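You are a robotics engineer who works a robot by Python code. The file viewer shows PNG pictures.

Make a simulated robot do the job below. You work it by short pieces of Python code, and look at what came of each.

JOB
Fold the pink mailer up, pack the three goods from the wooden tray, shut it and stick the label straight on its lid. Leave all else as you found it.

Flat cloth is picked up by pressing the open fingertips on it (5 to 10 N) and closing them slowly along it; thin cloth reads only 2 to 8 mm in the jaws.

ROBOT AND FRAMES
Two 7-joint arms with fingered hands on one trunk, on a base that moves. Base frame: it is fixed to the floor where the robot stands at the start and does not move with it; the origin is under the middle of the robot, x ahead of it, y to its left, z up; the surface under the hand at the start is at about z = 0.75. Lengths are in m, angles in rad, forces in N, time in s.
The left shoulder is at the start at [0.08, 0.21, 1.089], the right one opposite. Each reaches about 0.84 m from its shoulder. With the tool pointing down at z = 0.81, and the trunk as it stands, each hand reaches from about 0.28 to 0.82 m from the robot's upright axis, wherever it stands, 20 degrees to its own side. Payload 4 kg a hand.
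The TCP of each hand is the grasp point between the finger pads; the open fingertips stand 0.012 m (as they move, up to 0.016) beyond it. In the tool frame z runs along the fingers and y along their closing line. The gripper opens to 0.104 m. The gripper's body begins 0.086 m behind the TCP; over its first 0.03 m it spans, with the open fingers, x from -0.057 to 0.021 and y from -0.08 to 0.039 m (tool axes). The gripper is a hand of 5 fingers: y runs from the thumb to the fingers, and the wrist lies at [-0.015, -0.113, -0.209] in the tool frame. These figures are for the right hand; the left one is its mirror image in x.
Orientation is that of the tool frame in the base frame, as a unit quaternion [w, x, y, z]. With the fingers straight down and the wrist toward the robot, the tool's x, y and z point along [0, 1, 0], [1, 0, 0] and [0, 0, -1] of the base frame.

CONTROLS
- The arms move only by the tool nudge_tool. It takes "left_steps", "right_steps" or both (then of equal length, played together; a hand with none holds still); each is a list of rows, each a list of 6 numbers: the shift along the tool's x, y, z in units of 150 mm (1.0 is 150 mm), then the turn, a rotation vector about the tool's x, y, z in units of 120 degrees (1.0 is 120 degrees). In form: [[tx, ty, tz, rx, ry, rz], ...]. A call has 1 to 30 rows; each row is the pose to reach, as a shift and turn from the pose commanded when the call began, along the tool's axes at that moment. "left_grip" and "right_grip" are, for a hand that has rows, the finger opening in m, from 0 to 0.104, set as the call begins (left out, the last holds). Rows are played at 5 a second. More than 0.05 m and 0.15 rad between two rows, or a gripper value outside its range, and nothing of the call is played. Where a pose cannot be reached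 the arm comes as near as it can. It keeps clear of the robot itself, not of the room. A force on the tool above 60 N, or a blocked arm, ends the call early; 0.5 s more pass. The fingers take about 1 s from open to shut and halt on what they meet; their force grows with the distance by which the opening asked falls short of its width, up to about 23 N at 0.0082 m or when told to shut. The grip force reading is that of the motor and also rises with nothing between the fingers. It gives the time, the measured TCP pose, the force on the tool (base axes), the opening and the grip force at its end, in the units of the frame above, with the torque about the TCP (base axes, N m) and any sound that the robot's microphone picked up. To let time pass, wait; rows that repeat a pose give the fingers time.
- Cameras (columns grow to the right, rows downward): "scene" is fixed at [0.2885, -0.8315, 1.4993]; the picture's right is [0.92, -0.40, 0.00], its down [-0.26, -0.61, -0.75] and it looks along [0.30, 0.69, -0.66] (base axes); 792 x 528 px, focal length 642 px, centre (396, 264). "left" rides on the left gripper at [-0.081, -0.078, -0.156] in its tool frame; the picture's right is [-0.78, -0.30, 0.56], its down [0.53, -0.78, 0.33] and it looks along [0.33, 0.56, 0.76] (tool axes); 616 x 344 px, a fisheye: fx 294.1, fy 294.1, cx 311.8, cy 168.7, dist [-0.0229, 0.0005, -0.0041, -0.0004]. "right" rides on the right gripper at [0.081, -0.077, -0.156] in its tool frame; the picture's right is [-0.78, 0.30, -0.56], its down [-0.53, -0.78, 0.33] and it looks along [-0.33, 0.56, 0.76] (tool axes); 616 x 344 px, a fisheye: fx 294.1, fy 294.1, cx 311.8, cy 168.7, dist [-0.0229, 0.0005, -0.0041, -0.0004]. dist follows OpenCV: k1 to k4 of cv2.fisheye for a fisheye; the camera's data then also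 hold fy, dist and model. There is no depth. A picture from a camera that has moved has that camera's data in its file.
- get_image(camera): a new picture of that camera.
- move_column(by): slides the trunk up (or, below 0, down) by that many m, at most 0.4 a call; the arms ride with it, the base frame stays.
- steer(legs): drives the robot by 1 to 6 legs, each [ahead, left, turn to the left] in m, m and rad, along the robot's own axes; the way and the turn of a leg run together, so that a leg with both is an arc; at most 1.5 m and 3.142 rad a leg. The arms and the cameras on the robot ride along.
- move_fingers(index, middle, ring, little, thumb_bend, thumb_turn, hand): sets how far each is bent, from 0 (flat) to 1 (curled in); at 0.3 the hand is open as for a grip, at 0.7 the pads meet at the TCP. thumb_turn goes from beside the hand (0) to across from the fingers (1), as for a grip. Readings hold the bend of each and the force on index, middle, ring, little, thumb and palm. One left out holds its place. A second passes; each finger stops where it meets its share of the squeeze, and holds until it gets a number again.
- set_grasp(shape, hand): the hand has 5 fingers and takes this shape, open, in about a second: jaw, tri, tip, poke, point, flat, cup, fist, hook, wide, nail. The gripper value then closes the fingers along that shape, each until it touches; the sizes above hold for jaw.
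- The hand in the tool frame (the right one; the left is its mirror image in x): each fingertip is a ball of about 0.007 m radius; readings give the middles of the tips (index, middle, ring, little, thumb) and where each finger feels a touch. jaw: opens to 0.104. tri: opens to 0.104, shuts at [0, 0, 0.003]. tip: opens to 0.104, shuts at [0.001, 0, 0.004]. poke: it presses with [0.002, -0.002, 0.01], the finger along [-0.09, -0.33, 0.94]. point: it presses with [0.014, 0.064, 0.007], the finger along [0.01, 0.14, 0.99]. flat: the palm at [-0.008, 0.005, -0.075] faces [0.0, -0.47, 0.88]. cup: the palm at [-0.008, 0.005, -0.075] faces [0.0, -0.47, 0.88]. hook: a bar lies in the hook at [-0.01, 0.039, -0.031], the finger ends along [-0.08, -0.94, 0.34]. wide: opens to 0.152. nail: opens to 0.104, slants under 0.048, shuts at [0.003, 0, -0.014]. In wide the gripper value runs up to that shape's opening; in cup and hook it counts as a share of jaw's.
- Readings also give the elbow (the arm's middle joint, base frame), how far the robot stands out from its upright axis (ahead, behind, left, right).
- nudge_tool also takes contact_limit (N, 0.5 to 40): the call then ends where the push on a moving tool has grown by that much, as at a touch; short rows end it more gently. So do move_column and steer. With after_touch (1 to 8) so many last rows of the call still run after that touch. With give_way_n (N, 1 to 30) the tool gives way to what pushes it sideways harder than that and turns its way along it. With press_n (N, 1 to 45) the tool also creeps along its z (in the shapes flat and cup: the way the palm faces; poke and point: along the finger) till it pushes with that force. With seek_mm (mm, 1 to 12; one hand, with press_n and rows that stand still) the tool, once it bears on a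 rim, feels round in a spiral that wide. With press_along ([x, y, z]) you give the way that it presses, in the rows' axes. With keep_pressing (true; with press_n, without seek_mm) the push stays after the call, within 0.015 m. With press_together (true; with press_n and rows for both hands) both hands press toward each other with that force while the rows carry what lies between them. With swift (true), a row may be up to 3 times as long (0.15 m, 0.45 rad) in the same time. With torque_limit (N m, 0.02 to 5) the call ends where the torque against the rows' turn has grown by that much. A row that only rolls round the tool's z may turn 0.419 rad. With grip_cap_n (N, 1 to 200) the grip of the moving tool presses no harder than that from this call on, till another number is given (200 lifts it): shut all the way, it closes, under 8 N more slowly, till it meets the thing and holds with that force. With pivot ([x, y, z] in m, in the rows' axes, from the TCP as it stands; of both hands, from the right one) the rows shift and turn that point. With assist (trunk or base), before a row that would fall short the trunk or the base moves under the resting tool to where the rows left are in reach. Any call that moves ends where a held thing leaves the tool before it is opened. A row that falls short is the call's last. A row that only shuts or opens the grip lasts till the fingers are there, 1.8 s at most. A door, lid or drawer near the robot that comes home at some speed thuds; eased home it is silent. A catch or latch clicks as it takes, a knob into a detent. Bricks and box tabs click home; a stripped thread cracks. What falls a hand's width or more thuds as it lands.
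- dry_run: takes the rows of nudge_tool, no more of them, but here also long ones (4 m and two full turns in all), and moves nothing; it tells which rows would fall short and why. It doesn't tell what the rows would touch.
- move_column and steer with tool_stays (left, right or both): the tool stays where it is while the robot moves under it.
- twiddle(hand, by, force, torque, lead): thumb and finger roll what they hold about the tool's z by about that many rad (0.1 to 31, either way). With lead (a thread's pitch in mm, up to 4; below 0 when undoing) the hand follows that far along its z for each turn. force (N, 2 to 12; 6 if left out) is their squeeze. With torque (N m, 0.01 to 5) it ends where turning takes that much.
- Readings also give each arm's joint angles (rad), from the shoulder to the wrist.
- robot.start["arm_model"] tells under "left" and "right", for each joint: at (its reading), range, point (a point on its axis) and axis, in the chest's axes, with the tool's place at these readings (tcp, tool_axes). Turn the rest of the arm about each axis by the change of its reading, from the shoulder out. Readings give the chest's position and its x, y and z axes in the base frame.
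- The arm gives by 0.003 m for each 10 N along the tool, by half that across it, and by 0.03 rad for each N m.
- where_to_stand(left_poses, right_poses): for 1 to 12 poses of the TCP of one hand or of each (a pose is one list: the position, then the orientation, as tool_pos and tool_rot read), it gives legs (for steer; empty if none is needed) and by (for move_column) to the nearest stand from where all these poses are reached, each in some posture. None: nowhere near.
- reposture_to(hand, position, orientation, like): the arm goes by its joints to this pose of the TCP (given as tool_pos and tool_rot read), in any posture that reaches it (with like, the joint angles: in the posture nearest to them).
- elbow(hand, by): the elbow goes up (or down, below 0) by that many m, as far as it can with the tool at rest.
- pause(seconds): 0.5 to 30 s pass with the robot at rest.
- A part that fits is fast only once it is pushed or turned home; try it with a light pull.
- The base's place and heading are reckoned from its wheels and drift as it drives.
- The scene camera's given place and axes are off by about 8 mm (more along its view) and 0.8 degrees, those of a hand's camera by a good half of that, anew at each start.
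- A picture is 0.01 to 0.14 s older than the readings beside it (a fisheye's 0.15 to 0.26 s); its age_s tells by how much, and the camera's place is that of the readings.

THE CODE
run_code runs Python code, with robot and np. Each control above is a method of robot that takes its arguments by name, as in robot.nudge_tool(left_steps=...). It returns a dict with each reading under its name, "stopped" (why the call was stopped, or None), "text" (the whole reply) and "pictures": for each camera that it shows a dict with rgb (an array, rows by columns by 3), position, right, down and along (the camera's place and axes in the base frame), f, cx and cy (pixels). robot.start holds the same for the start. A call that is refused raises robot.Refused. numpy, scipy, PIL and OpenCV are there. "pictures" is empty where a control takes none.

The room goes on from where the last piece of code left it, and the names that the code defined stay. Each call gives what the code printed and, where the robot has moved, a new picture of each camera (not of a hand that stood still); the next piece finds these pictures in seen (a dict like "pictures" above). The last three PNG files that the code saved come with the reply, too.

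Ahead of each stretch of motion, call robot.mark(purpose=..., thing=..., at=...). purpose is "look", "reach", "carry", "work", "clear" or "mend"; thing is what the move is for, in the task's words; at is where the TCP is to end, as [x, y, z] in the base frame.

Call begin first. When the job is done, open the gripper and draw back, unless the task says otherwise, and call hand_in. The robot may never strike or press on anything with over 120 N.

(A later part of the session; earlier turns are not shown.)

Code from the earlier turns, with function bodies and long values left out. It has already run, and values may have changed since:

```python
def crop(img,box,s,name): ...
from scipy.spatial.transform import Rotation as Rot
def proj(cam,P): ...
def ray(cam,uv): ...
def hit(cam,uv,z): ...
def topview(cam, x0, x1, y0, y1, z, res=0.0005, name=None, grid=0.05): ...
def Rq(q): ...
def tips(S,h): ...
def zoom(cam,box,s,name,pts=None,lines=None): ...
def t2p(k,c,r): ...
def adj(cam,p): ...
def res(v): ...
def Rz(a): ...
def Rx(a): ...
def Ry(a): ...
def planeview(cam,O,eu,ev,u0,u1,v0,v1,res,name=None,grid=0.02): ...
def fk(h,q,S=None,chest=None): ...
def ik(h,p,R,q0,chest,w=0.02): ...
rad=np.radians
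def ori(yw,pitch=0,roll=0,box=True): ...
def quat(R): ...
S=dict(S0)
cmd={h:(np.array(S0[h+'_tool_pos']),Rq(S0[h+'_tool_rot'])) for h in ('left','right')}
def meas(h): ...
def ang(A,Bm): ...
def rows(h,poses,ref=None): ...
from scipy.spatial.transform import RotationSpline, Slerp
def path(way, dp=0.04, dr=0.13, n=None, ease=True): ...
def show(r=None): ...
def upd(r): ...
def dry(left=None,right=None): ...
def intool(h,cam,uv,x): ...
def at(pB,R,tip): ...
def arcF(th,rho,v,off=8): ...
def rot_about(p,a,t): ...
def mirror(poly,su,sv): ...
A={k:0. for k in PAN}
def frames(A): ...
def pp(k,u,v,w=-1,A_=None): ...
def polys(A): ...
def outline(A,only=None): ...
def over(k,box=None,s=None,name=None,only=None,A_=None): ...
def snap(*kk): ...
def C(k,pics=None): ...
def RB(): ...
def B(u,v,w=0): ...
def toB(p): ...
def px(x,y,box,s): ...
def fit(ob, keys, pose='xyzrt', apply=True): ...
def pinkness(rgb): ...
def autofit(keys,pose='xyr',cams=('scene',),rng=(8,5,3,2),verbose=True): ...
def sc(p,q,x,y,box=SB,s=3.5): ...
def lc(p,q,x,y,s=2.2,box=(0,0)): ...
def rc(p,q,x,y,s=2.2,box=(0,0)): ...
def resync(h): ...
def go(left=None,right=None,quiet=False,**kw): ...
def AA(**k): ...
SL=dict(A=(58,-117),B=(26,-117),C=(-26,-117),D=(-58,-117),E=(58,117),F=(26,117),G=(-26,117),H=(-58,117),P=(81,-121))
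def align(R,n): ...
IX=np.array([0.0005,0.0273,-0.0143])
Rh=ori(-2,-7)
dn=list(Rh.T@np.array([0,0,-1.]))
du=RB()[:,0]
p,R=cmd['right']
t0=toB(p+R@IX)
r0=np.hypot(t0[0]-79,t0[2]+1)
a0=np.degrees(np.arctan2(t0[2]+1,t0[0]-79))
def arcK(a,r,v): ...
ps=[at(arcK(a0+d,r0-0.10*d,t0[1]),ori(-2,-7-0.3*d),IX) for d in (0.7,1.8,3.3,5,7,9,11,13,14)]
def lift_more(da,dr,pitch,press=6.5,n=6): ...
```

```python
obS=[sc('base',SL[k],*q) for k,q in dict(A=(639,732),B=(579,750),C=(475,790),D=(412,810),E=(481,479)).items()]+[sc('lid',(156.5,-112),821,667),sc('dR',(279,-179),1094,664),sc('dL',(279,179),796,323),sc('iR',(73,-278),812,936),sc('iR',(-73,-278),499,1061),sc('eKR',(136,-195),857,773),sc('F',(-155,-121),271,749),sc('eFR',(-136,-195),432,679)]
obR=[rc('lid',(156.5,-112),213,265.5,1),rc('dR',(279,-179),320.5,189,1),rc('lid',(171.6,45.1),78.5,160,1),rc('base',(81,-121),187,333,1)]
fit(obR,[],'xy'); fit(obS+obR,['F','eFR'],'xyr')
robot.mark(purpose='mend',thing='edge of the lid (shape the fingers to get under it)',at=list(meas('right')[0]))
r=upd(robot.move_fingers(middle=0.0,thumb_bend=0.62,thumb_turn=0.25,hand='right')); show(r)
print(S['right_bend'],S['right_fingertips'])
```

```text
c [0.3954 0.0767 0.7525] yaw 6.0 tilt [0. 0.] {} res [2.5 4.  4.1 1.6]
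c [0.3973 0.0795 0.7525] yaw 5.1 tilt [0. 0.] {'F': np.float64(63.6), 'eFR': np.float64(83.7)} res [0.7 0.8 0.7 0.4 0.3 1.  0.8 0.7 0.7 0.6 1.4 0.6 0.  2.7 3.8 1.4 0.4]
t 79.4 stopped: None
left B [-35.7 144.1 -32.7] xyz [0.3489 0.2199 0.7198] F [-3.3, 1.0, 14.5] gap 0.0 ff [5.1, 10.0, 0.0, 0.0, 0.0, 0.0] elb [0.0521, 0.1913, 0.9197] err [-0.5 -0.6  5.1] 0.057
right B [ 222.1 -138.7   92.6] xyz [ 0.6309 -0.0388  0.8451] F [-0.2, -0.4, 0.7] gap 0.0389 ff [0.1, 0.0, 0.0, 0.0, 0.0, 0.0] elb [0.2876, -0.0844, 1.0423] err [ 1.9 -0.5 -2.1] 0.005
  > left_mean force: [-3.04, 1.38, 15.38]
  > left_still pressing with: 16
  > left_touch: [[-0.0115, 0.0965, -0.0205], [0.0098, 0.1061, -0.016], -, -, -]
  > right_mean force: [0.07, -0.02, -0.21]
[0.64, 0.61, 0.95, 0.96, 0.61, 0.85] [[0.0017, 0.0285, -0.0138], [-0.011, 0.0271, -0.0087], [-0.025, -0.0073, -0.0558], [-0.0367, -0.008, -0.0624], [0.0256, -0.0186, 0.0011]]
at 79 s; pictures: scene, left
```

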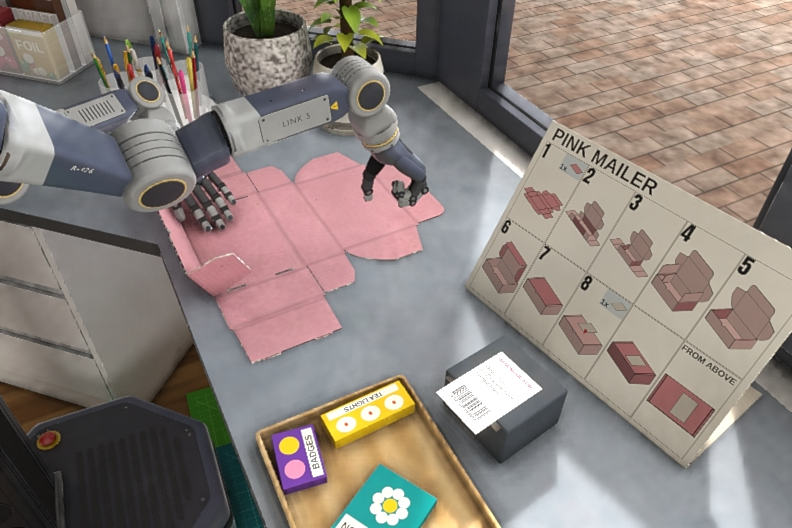

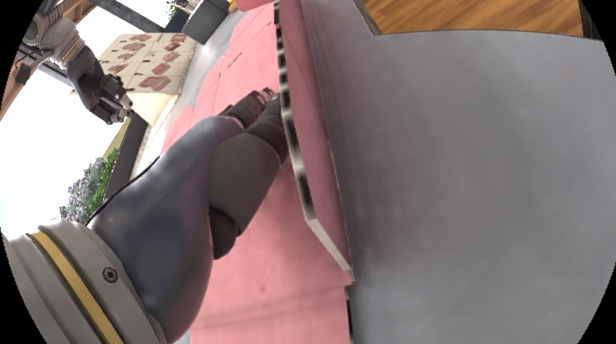

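```python
r=upd(robot.pause(seconds=1.0)); print(S['clock'],S['right_shape'],S['right_bend'],S['right_fingertips'],S['right_finger forces'],S['right_finger_force'])
snap('right'); zoom(C('right'),(200,80,460,344),4,'a.png')
```

```text
80.4 fingers [0.65, 0.27, 0.95, 0.96, 0.54, 0.67] [[0.002, 0.0268, -0.014], [-0.0105, 0.066, -0.0071], [-0.025, -0.0073, -0.0558], [-0.0367, -0.008, -0.0624], [0.0482, -0.019, -0.0065]] [0.1, 0.0, 0.1, 0.0, 0.0, 0.0] 0.0
at 80 s; pictures: scene, right, left, a.png
```

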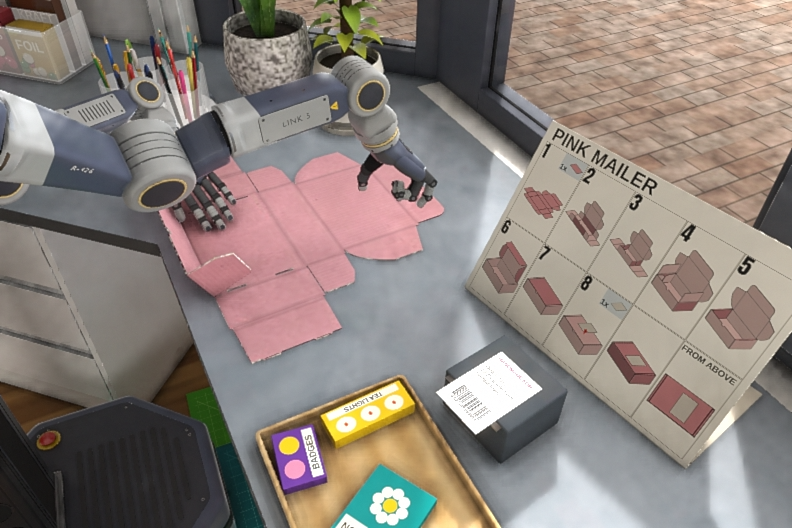

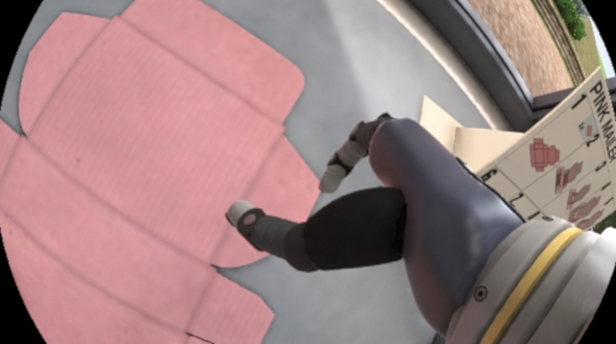

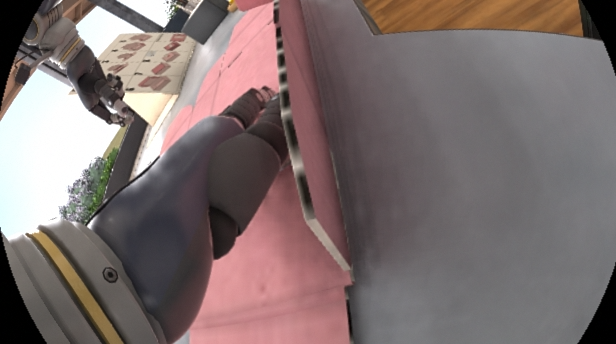

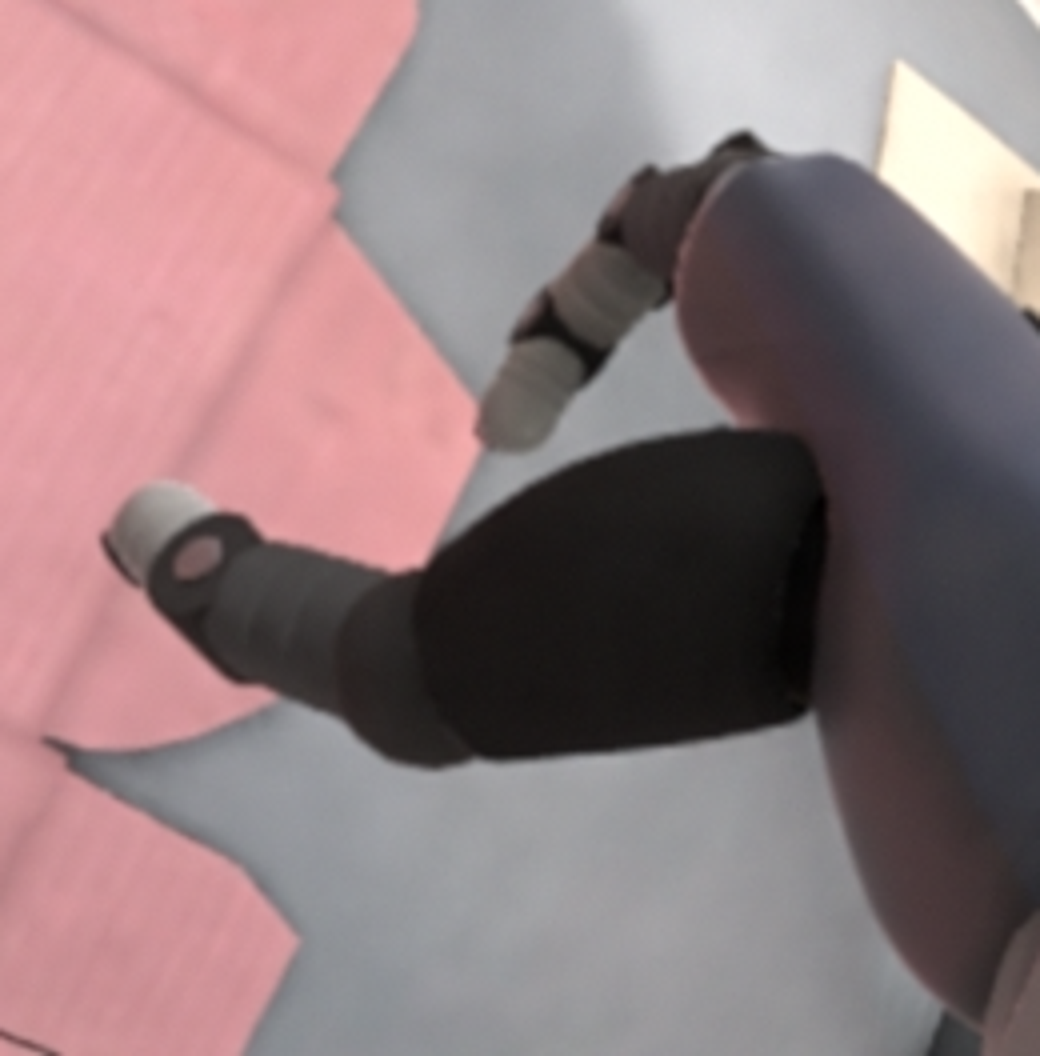

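```python
r=upd(robot.pause(seconds=2.0)); print(S['clock'],S['right_shape'],S['right_bend'],S['right_fingertips'],S['right_finger forces'],S['right_finger_force'])
```

```text
82.4 fingers [0.65, 0.08, 0.95, 0.96, 0.47, 0.3] [[0.002, 0.0268, -0.014], [-0.0107, 0.0956, -0.0123], [-0.025, -0.0073, -0.0558], [-0.0367, -0.008, -0.0624], [0.0843, -0.0068, -0.0359]] [0.1, 0.1, 0.0, 0.0, 0.1, 0.0] 0.0
at 82 s; pictures: scene, right
```

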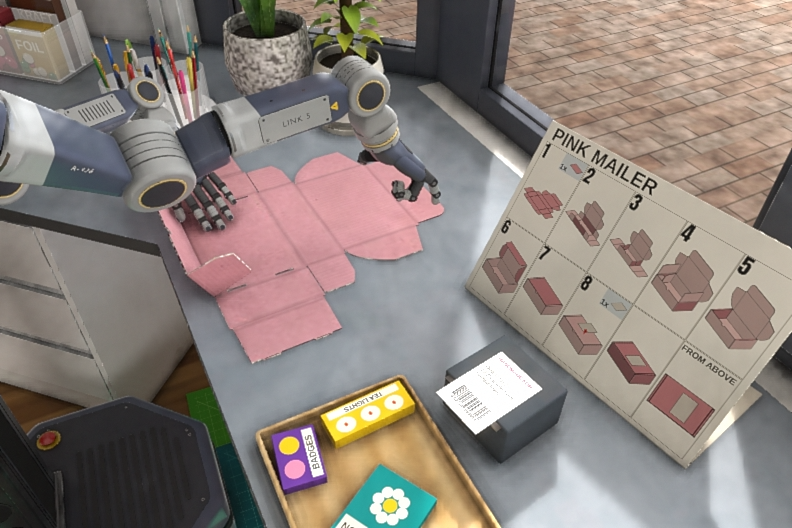

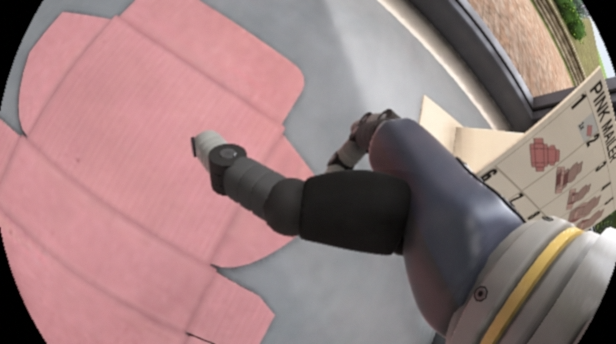

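```python
IX=np.array([0.002,0.0268,-0.014]); Rh=ori(8,4)
robot.mark(purpose='mend',thing='edge of the lid (get the nail under it)',at=list(at((296,-149,4),Rh,IX)[0]))
w=[cmd['right'],at((295,-149,45),ori(5,0),IX),at((304,-151,12),Rh,IX)]
r=go(right=path(w,dp=0.025),quiet=True)
print(np.round(toB(tips(S,'right')),1))
dn=list(Rh.T@np.array([0,0,-1.]))
p,R=cmd['right']
r=go(right=[(p+[0,0,-0.003],R)]+[(p+[0,0,-0.004],R)]*6,press_n=4,press_along=dn)
print(np.round(toB(tips(S,'right')),1))
```

```text
[[ 305.  -152.6   10.2]
 [ 384.8 -154.4   22. ]
 [ 272.2 -184.4   49.6]
 [ 273.2 -195.5   55.9]
 [ 259.2  -75.6   30.7]]
t 85.9 stopped: None
left B [-35.8 143.8 -32.6] xyz [0.3489 0.2196 0.7199] F [-1.8, 0.4, 15.9] gap 0.0961 ff [4.8, 10.7, 0.0, 0.0, 0.1, 0.0] elb [0.0521, 0.1913, 0.9197] err [-0.5 -0.9  5.2] 0.057
right B [ 281.1 -157.2  -13. ] xyz [ 0.6914 -0.0519  0.7395] F [1.1, 0.4, 3.5] gap 0.077 ff [3.3, 0.1, 0.0, 0.0, 0.0, 0.0] elb [0.2775, -0.1229, 1.0106] err [0.1 0.1 1. ] 0.004
  > left_mean force: [-2.44, 1.31, 15.24]
  > left_still pressing with: 16
  > left_touch: [[-0.0116, 0.095, -0.0201], [0.0096, 0.1059, -0.015], -, -, -]
  > right_mean force: [0.14, 0.33, 3.51]
  > right_touch: [[0.0052, 0.023, -0.0084], -, -, -, -]
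  > right joints allow a turn about the tool's z of: [0.698, -0.524]
[[ 306.5 -151.4    3.5]
 [ 386.  -153.4   15.2]
 [ 273.3 -183.5   42.1]
 [ 274.2 -194.6   48.4]
 [ 260.4  -74.7   23.4]]
at 86 s; pictures: scene, right
```

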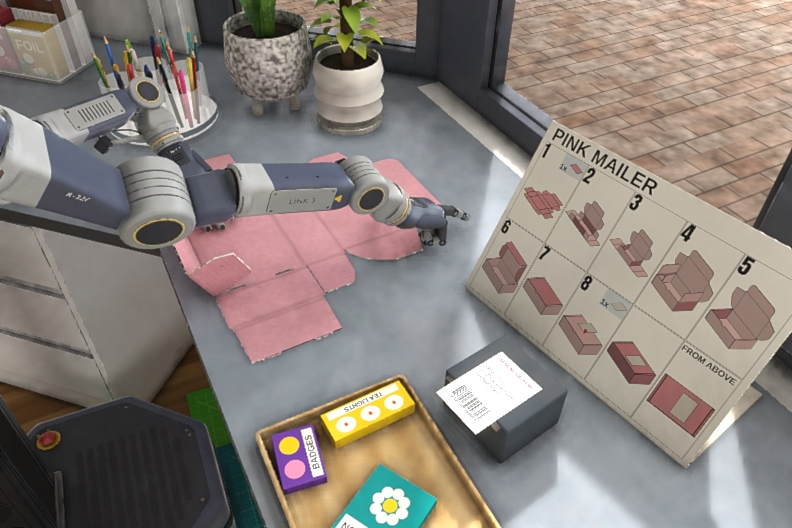

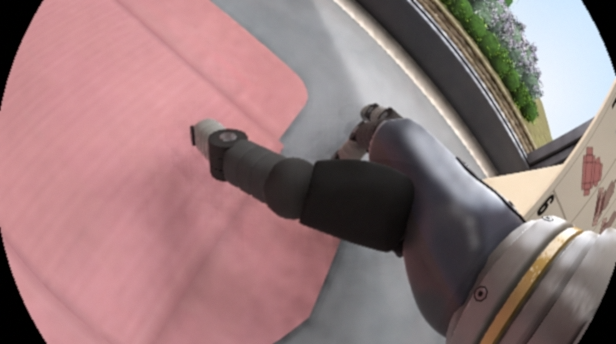

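```python
p,R=cmd['right']; du=RB()@np.array([-0.98,0.2,0])
r=go(right=[(p+du*d/1000,R) for d in (3,6,9,11,13,15,17,19)],contact_limit=4.5)
print(np.round(toB(tips(S,'right')),1), np.round(np.array(S['right_ft_force'])@RB(),1), S['right_fingertips'][0])
```

```text
t 87.8 stopped: None
left B [-35.5 144.  -32.6] xyz [0.3491 0.2198 0.7199] F [-2.5, 1.0, 16.1] gap 0.0961 ff [4.3, 11.0, 0.0, 0.1, 0.0, 0.1] elb [0.0521, 0.1913, 0.9197] err [-0.3 -0.7  5.2] 0.057
right B [ 265.8 -154.9  -11.3] xyz [ 0.6759 -0.051   0.7412] F [3.2, -0.6, 3.9] gap 0.0788 ff [5.4, 0.1, 0.0, 0.1, 0.0, 0.0] elb [0.258, -0.1155, 0.9952] err [ 3.5 -1.2  2.7] 0.009
  > left_still pressing with: 16
  > left_touch: [[-0.0117, 0.0957, -0.0211], [0.0093, 0.1068, -0.0159], -, -, -]
  > right_touch: [[0.0035, 0.0255, -0.0072], -, -, -, -]
  > right joints allow a turn about the tool's z of: [0.873, -0.698]
[[ 293.5 -149.7    4.6]
 [ 370.6 -151.4   17.3]
 [ 257.7 -181.3   43.7]
 [ 258.5 -192.4   50. ]
 [ 245.1  -72.4   25.2]] [ 3.1 -0.9  3.9] [0.0014, 0.0293, -0.0136]
at 88 s; pictures: scene, right
```

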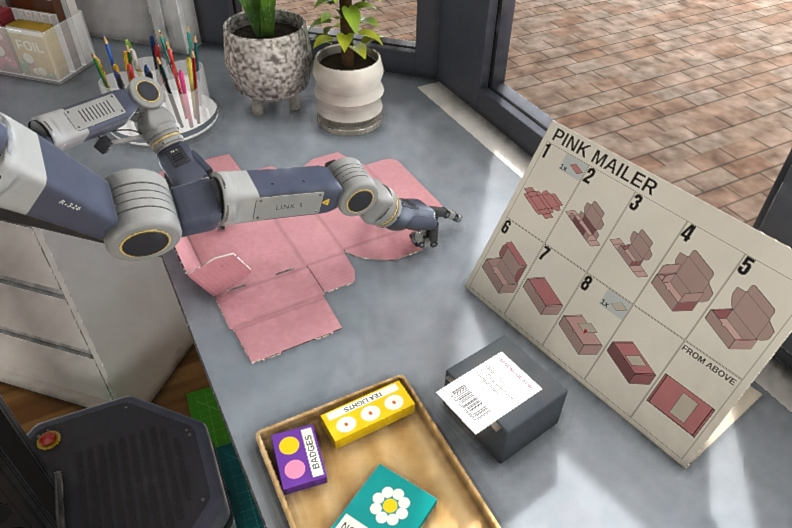

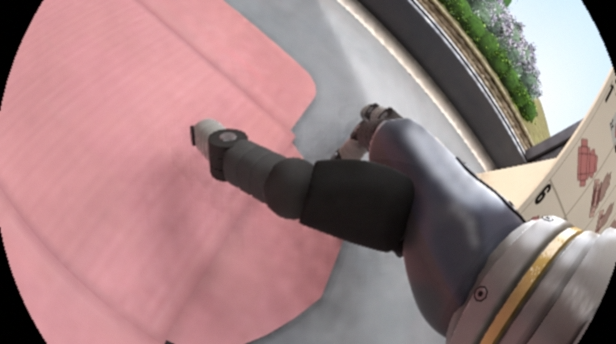

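```python
p,R=cmd['right']; t0=toB(p+R@IX); print(t0)
r0=np.hypot(t0[0]-79,t0[2]+1); a0=np.degrees(np.arctan2(t0[2]+1,t0[0]-79))
ps=[at(arcK(a0+d,r0-0.06*d,t0[1]),R,IX) for d in (0.7,1.8,3.3,5,6.7,8,8.8)]
robot.mark(purpose='work',thing='back wall and lid of the pink mailer',at=list(ps[-1][0]))
r=go(right=ps)
print(np.round(toB(tips(S,'right')),1), np.round(np.array(S['right_ft_force'])@RB(),1))
snap(); over('scene',A_=AA(K=6,lid=3))
```

```text
[ 287.61662596 -147.85099894    1.80110317]
t 89.4 stopped: None
left B [-35.6 143.8 -32.5] xyz [0.3491 0.2196 0.72  ] F [-2.7, 3.3, 15.9] gap 0.0001 ff [5.1, 10.3, 0.0, 0.1, 0.0, 0.0] elb [0.0521, 0.1913, 0.9197] err [-0.3 -0.9  5.3] 0.059
right B [ 261.1 -154.8   18.2] xyz [ 0.6712 -0.0513  0.7707] F [4.7, -2.2, -0.2] gap 0.0801 ff [4.5, 0.0, 0.0, 0.1, 0.0, 0.0] elb [0.2488, -0.1133, 0.9897] err [ 2.2 -1.2  0.4] 0.004
  > left_still pressing with: 16
  > left_touch: [[-0.0113, 0.0953, -0.0201], [0.0101, 0.1048, -0.0148], -, -, -]
  > right_touch: [[0.004, 0.0285, -0.0064], -, -, -, -]
  > right joints allow a turn about the tool's z of: [1.047, -0.873]
[[ 290.4 -149.4   32.7]
 [ 366.  -151.3   46.3]
 [ 253.3 -181.2   73.3]
 [ 254.2 -192.3   79.5]
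 [ 240.6  -72.3   54.8]] [ 4.5 -2.6 -0.2]
at 89 s; pictures: scene, right, left, o_scene.png
```

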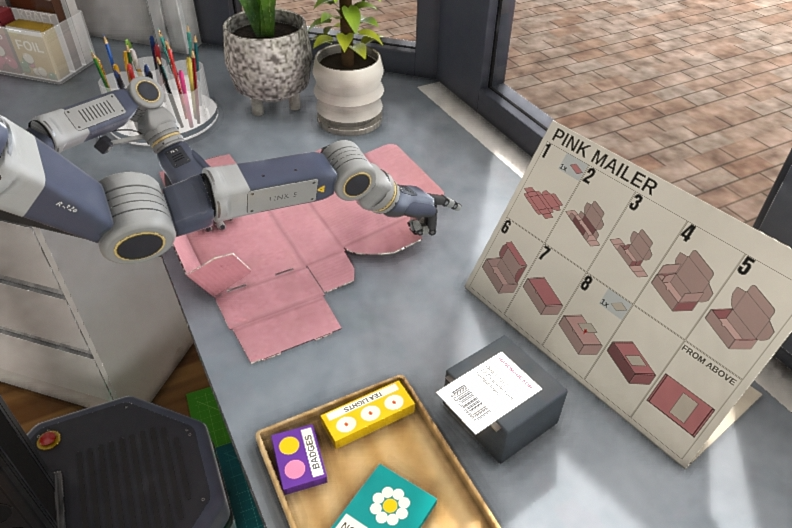

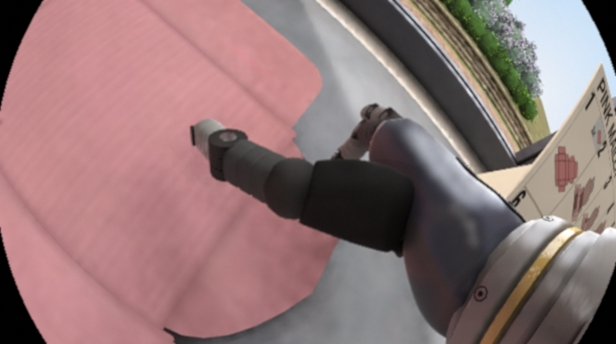

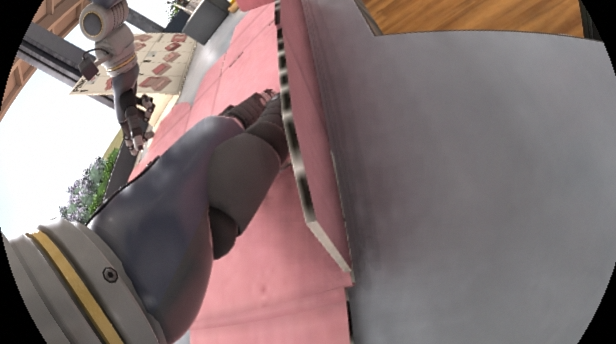

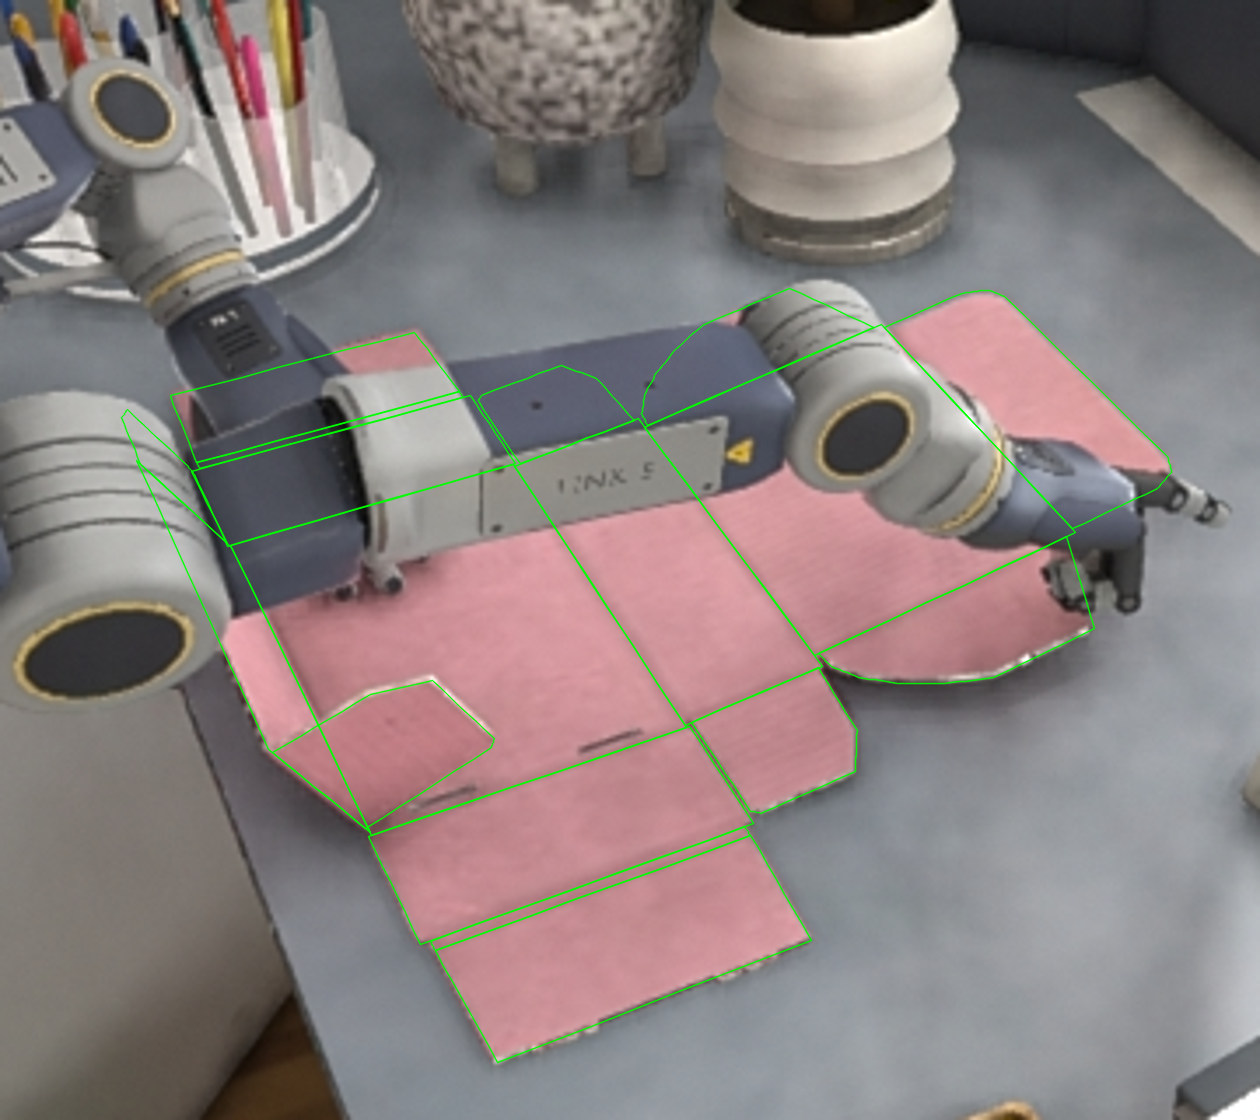

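```python
def fingers(hand,wait=0,**k):
    r=upd(robot.move_fingers(hand=hand,**k))
    if wait: r=upd(robot.pause(seconds=wait))
    print(S['clock'],S[hand+'_bend'],S[hand+'_fingertips'],S[hand+'_finger forces'],S.get(hand+'_touch') if hand+'_touch' in r else None,np.round(np.array(S[hand+'_ft_force'])@RB(),1))
    return r
fingers('right',wait=1.2,middle=0.64)
```

```text
91.9 [0.6, 0.62, 0.95, 0.97, 0.63, 0.2] [[0.0013, 0.0308, -0.0123], [-0.012, 0.017, 0.0043], [-0.025, -0.0073, -0.0558], [-0.0361, -0.0075, -0.0621], [0.0846, -0.0063, -0.037]] [5.0, 1.5, 0.0, 0.1, 0.0, 0.0] [[0.0041, 0.0286, -0.0065], [-0.0103, 0.0206, -0.0049], None, None, None] [ 5.  -2.1  0.6]
at 92 s; pictures: scene, left
```

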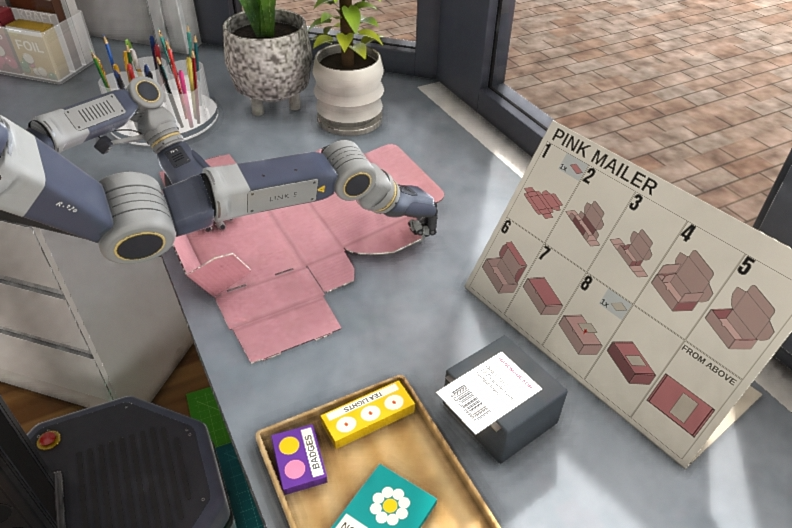

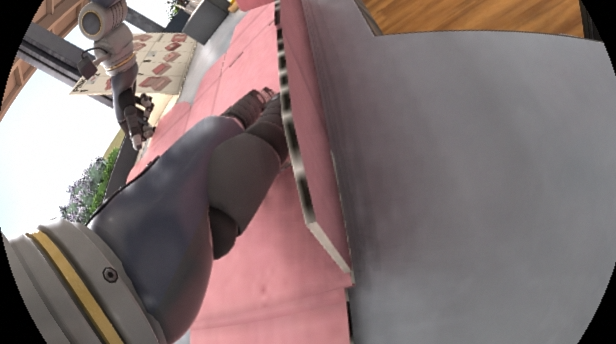

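```python
fingers('right',wait=0.6,middle=0.77,index=0.4)
print(np.round(toB(tips(S,'right')),1))
snap(); over('scene',A_=AA(K=7,lid=4)); over('right',A_=AA(K=7,lid=4))
```

```text
93.8 [0.46, 0.71, 0.95, 0.97, 0.63, 0.2] [[0.0036, 0.0424, -0.0016], [-0.0099, 0.0079, 0.0013], [-0.025, -0.0073, -0.0558], [-0.0361, -0.0075, -0.0621], [0.0846, -0.0063, -0.037]] [0.0, 5.3, 0.1, 0.1, 0.0, 0.1] [None, [-0.008, 0.0192, -0.0105], None, None, None] [ 5.5 -1.7 -0.2]
[[ 302.  -147.8   23. ]
 [ 270.  -165.9   17.5]
 [ 252.9 -183.6   73.2]
 [ 253.8 -194.8   79.5]
 [ 240.2  -74.7   54.9]]
at 94 s; pictures: scene, right, o_scene.png, o_right.png
```

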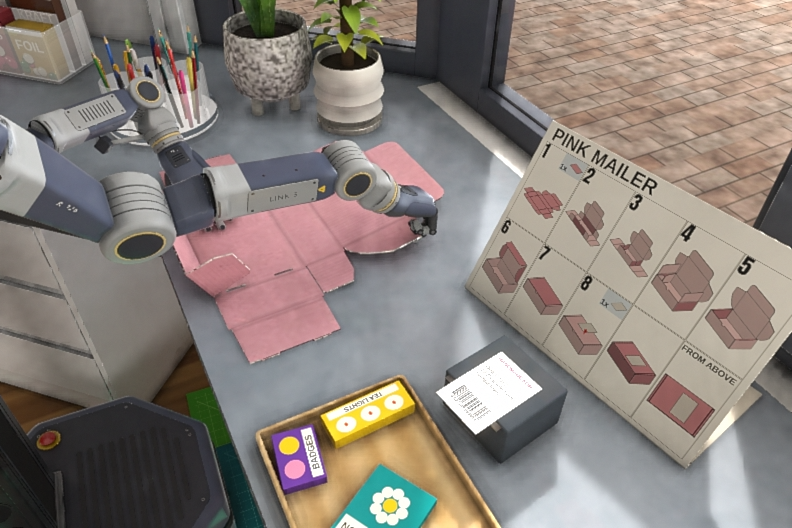

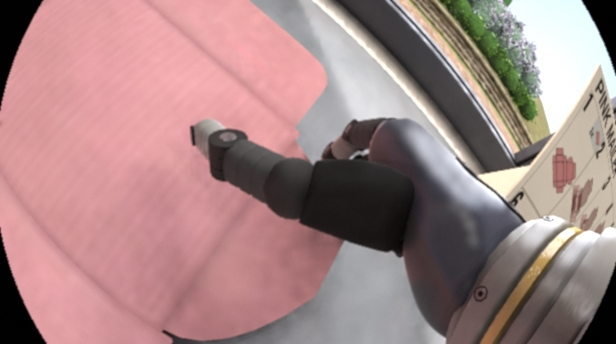

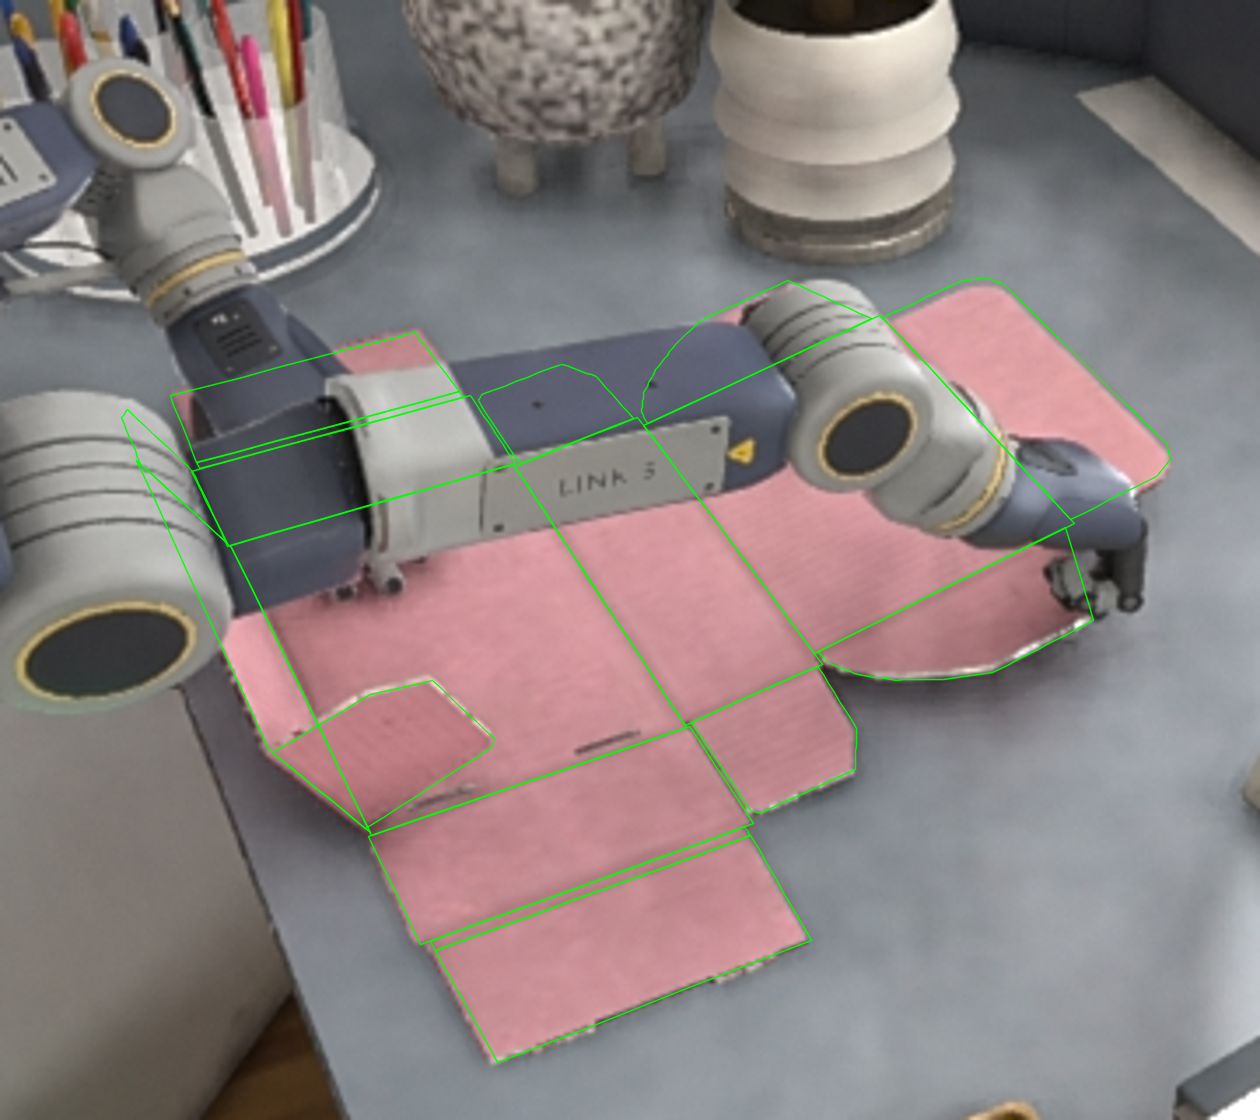

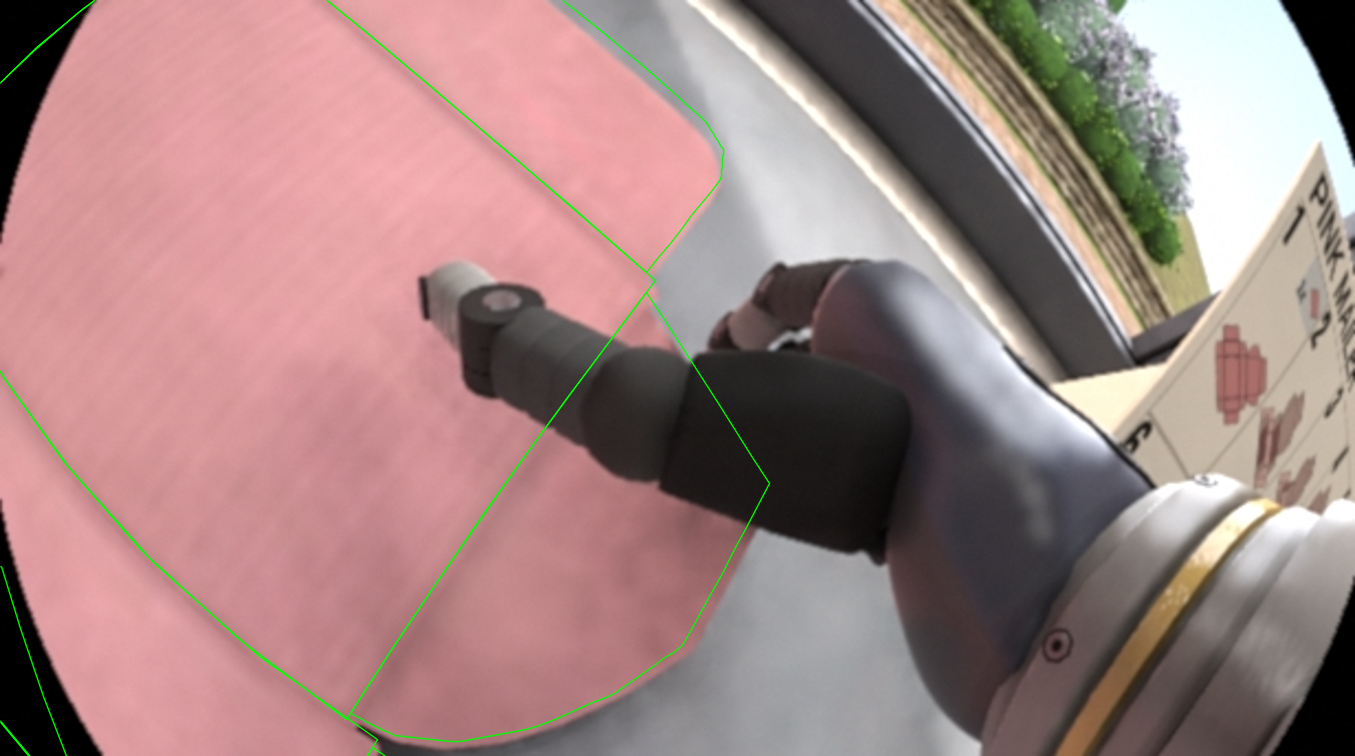

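```python
MR=np.array([-0.0099,0.004,0.000])
p,R=cmd['right']; t0=toB(p+R@MR)
loc=np.linalg.inv(frames(AA(K=7,lid=4,dR=3))['dR'])@np.r_[t0,1]; print(t0,loc)
def lidpt(th,be,ga,u,v,w): return pp('dR',u,v,w,AA(K=th,lid=be,dR=ga))
seq=[(12,7,4,266,-163,-12,8,4),(20,12,6,265,-159,-11,6,3),(30,18,9,265,-155,-10,4,2),(38,19,10,265,-153,-9,3,2),(46,19,10,265,-152,-9,2,2)]
ww=[at(lidpt(*s[:6]),ori(s[6],s[7]),MR) for s in seq]
print(np.round([lidpt(*s[:6]) for s in seq]))
robot.mark(purpose='work',thing='back wall and lid of the pink mailer',at=list(ww[-1][0]))
r=go(right=path([cmd['right']]+ww,dp=0.02))
fingers('right',wait=2.0,thumb_turn=1.0,thumb_bend=0.3)
print(np.round(toB(tips(S,'right')),1))
snap(); A.update(K=46,lid=19,dR=10); over('scene'); over('right')
```

```text
[ 264.31182204 -162.66469089   18.0393997 ] [ 264.72392487 -161.99847206  -15.03891421    1.        ]
[[ 261. -164.   44.]
 [ 246. -160.   79.]
 [ 220. -156.  117.]
 [ 199. -154.  138.]
 [ 179. -153.  153.]]
t 96.3 stopped: None
left B [-37.1 143.6 -32. ] xyz [0.3476 0.2193 0.7205] F [-2.3, -0.2, 15.9] gap 0.0959 ff [4.7, 11.0, 0.1, 0.1, 0.0, 0.1] elb [0.0521, 0.1913, 0.9197] err [-1.8 -1.2  5.8] 0.059
right B [ 176.2 -143.7  152.4] xyz [ 0.5857 -0.0478  0.9049] F [2.9, -1.4, -1.1] gap 0.0903 ff [0.0, 2.1, 0.0, 0.0, 0.0, 0.0] elb [0.202, -0.095, 0.9675] err [ 1.6 -0.5 -0.5] 0.005
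  > left_still pressing with: 16
  > left_touch: [[-0.0121, 0.0952, -0.0197], [0.0098, 0.1055, -0.0153], -, -, -]
  > right_touch: [-, [-0.0099, 0.0, -0.0024], -, -, -]
  > right joints allow a turn about the tool's z of: [1.92, -2.094]
99.7 [0.4, 0.79, 0.95, 0.96, 0.13, 0.97] [[0.0035, 0.0482, -0.0001], [-0.0099, -0.0106, -0.012], [-0.025, -0.0073, -0.0558], [-0.0371, -0.0081, -0.0625], [-0.0006, -0.06, 0.0013]] [0.0, 1.5, 0.1, 0.0, 0.0, 0.1] [None, [-0.0093, -0.0165, -0.0155], None, None, None] [ 1.7 -0.1 -2. ]
[[ 223.  -137.6  154.8]
 [ 164.4 -153.4  164.7]
 [ 166.8 -168.4  208.6]
 [ 166.2 -180.6  215.3]
 [ 115.1 -146.   149.8]]
at 100 s; pictures: scene, right, o_scene.png, o_right.png
```

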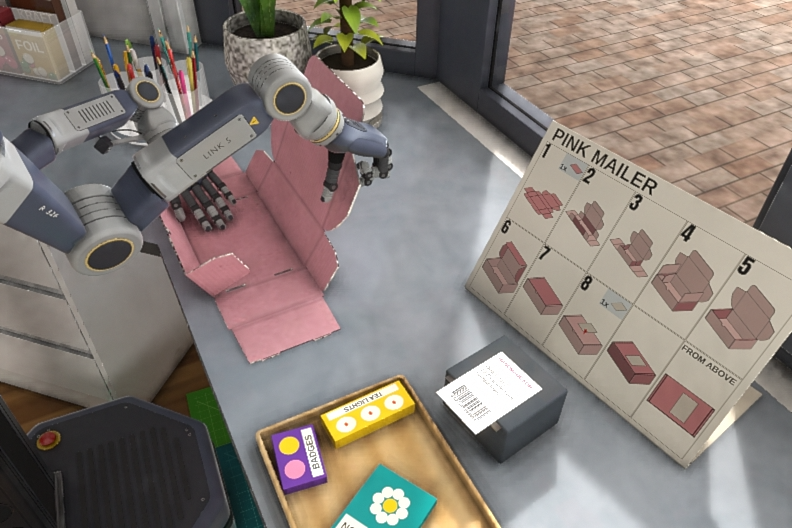

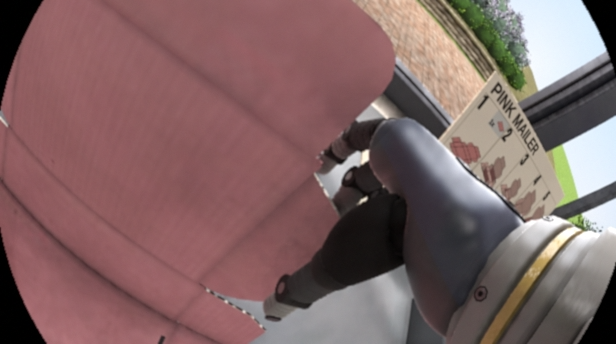

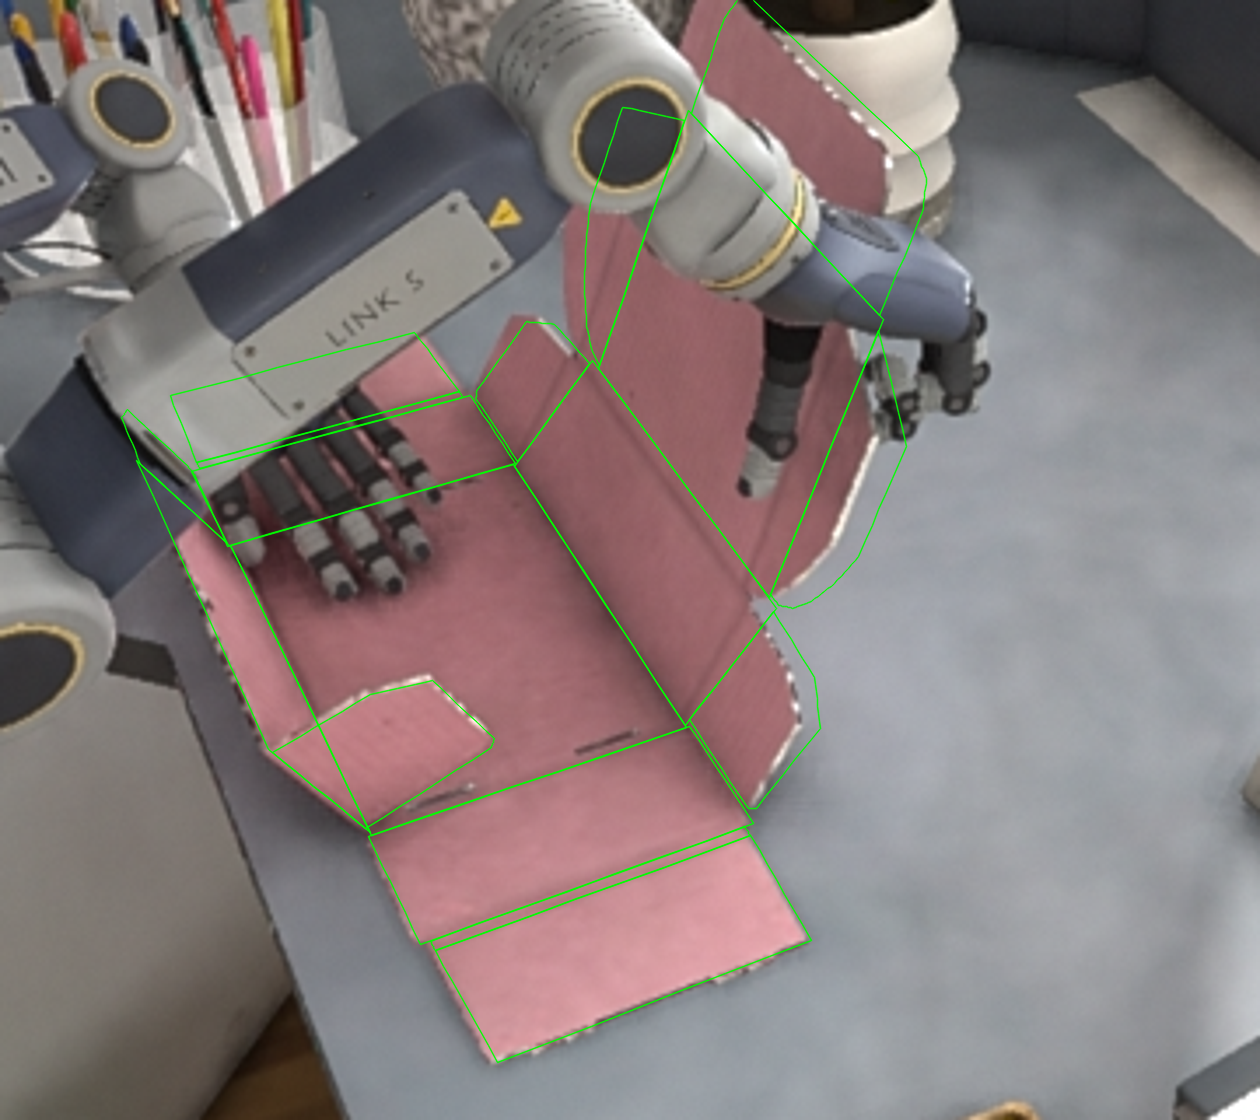

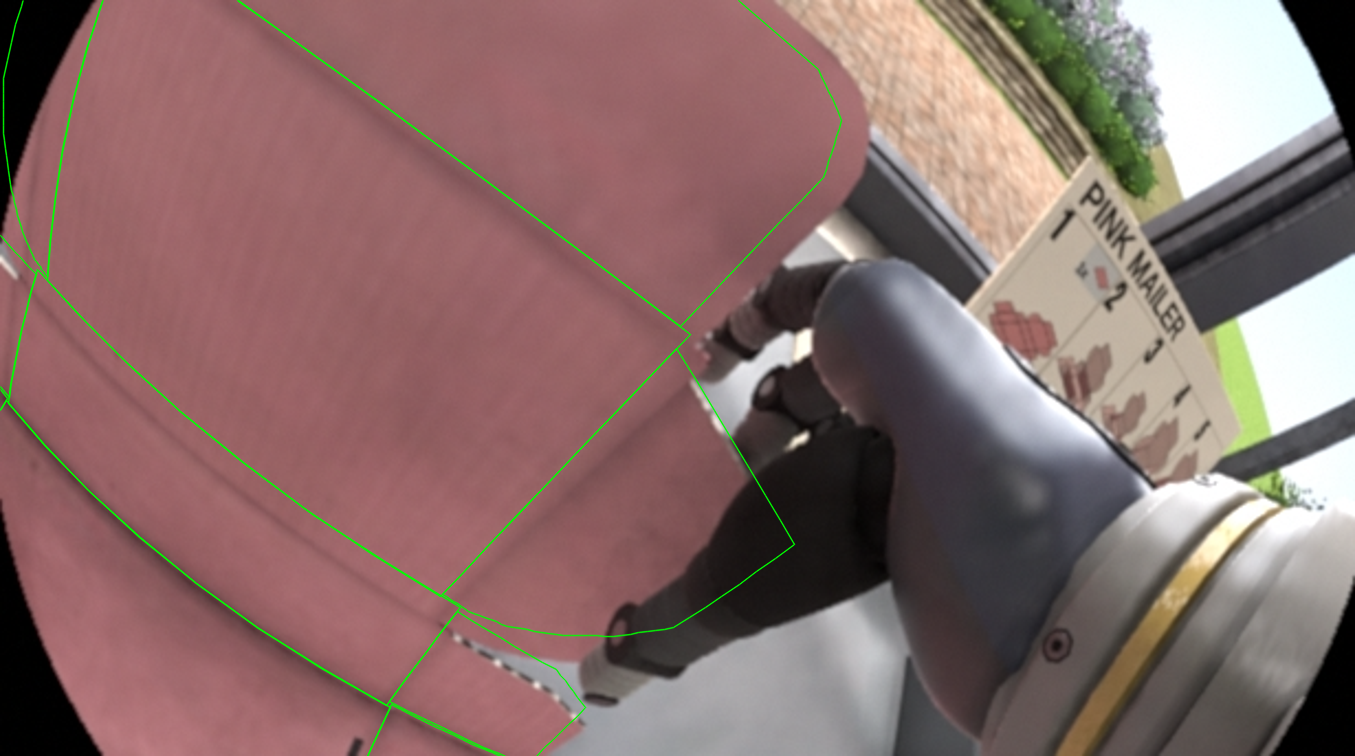

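```python
ob=[sc('K',(154.5,-121),751,601),sc('eKR',(136,-195),800,722),sc('dR',(279,-179),874,436),sc('tuck',(371,-104),888,158),sc('eKL',(136,195),514,316),rc('lid',(156.5,-112),443,625),rc('lid',(302,-112),688,377),
sc('base',SL['A'],636,733),sc('base',SL['B'],576,751),sc('base',SL['D'],409,811),sc('iR',(73,-278),809,937),sc('iR',(-73,-278),495,1061),sc('base',SL['E'],481,479)]
fit(ob,['K','lid','dR'],'xyr')
t0=toB(tips(S,'right')[1]); print(np.linalg.inv(frames(A)['dR'])@np.r_[t0,1])
print(np.round(toB(tips(S,'left')),1))
```

```text
c [0.3981 0.0792 0.7525] yaw 4.8 tilt [0. 0.] {'K': np.float64(57.9), 'lid': np.float64(7.9), 'dR': np.float64(10.4)} res [0.1 0.7 0.  4.3 1.  3.2 1.4 1.7 1.3 0.5 1.  0.1 0.6]
[ 265.95289415 -151.32454658   -8.07020423    1.        ]
[[-41.5  51.7   5.1]
 [-15.7  43.9   4.9]
 [  1.8  55.7  11.1]
 [ 19.7  83.4  22.2]
 [-77.7  88.6  18.4]]
at 100 s; pictures: none, as the robot has not moved
```

```python
MR=np.array(S['right_fingertips'][1])
seq=[(th,9,9,265,-151,-8.5,2+(th-58)*0.15,2+(th-58)*0.08) for th in (68,80,92,104,116,126)]+[(135,12,9,265,-151,-8.5,14,9)]
ww=[at(lidpt(*s[:6]),ori(s[6],s[7]),MR) for s in seq]
ps=path([cmd['right']]+ww,dp=0.022); print(len(ps)); 
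t=robot.dry_run(right_steps=rows('right',ps))['text']; print(t)
if t.startswith('every'):
    robot.mark(purpose='work',thing='back wall and lid of the pink mailer',at=list(ww[-1][0]))
    r=go(right=ps)
    snap(); A.update(K=135,lid=12,dR=9); over('scene'); over('right'); over('left')
```

```text
14
every row is in reach
right fingertips at the last pose, as now bent (base frame): [[0.396, -0.046, 0.862], [0.343, -0.078, 0.865], [0.345, -0.093, 0.908], [0.347, -0.105, 0.915], [0.296, -0.083, 0.844]]
t 103.0 stopped: None
left B [-39.  143.5 -32.1] xyz [0.3474 0.219  0.7204] F [-3.1, 0.4, 14.3] gap 0.096 ff [4.9, 11.0, 0.0, 0.1, 0.0, 1.7] elb [0.0521, 0.1913, 0.9197] err [-2.  -1.5  5.7] 0.06
right B [ -57.1 -140.5  103.6] xyz [ 0.3529 -0.0655  0.8561] F [2.5, 0.9, 1.8] gap 0.0927 ff [0.0, 2.3, 0.0, 0.0, 0.0, 0.0] elb [0.0074, -0.3176, 0.9466] err [-0.2 -1.4  0.1] 0.006
  > left_still pressing with: 16
  > left_touch: [[-0.0118, 0.0954, -0.0195], [0.0097, 0.1049, -0.0153], -, -, -]
  > right_touch: [-, [-0.0064, -0.0188, -0.0097], -, -, -]
  > right joints allow a turn about the tool's z of: [1.396, -1.222]
at 103 s; pictures: scene, right, o_scene.png, o_right.png, o_left.png
```

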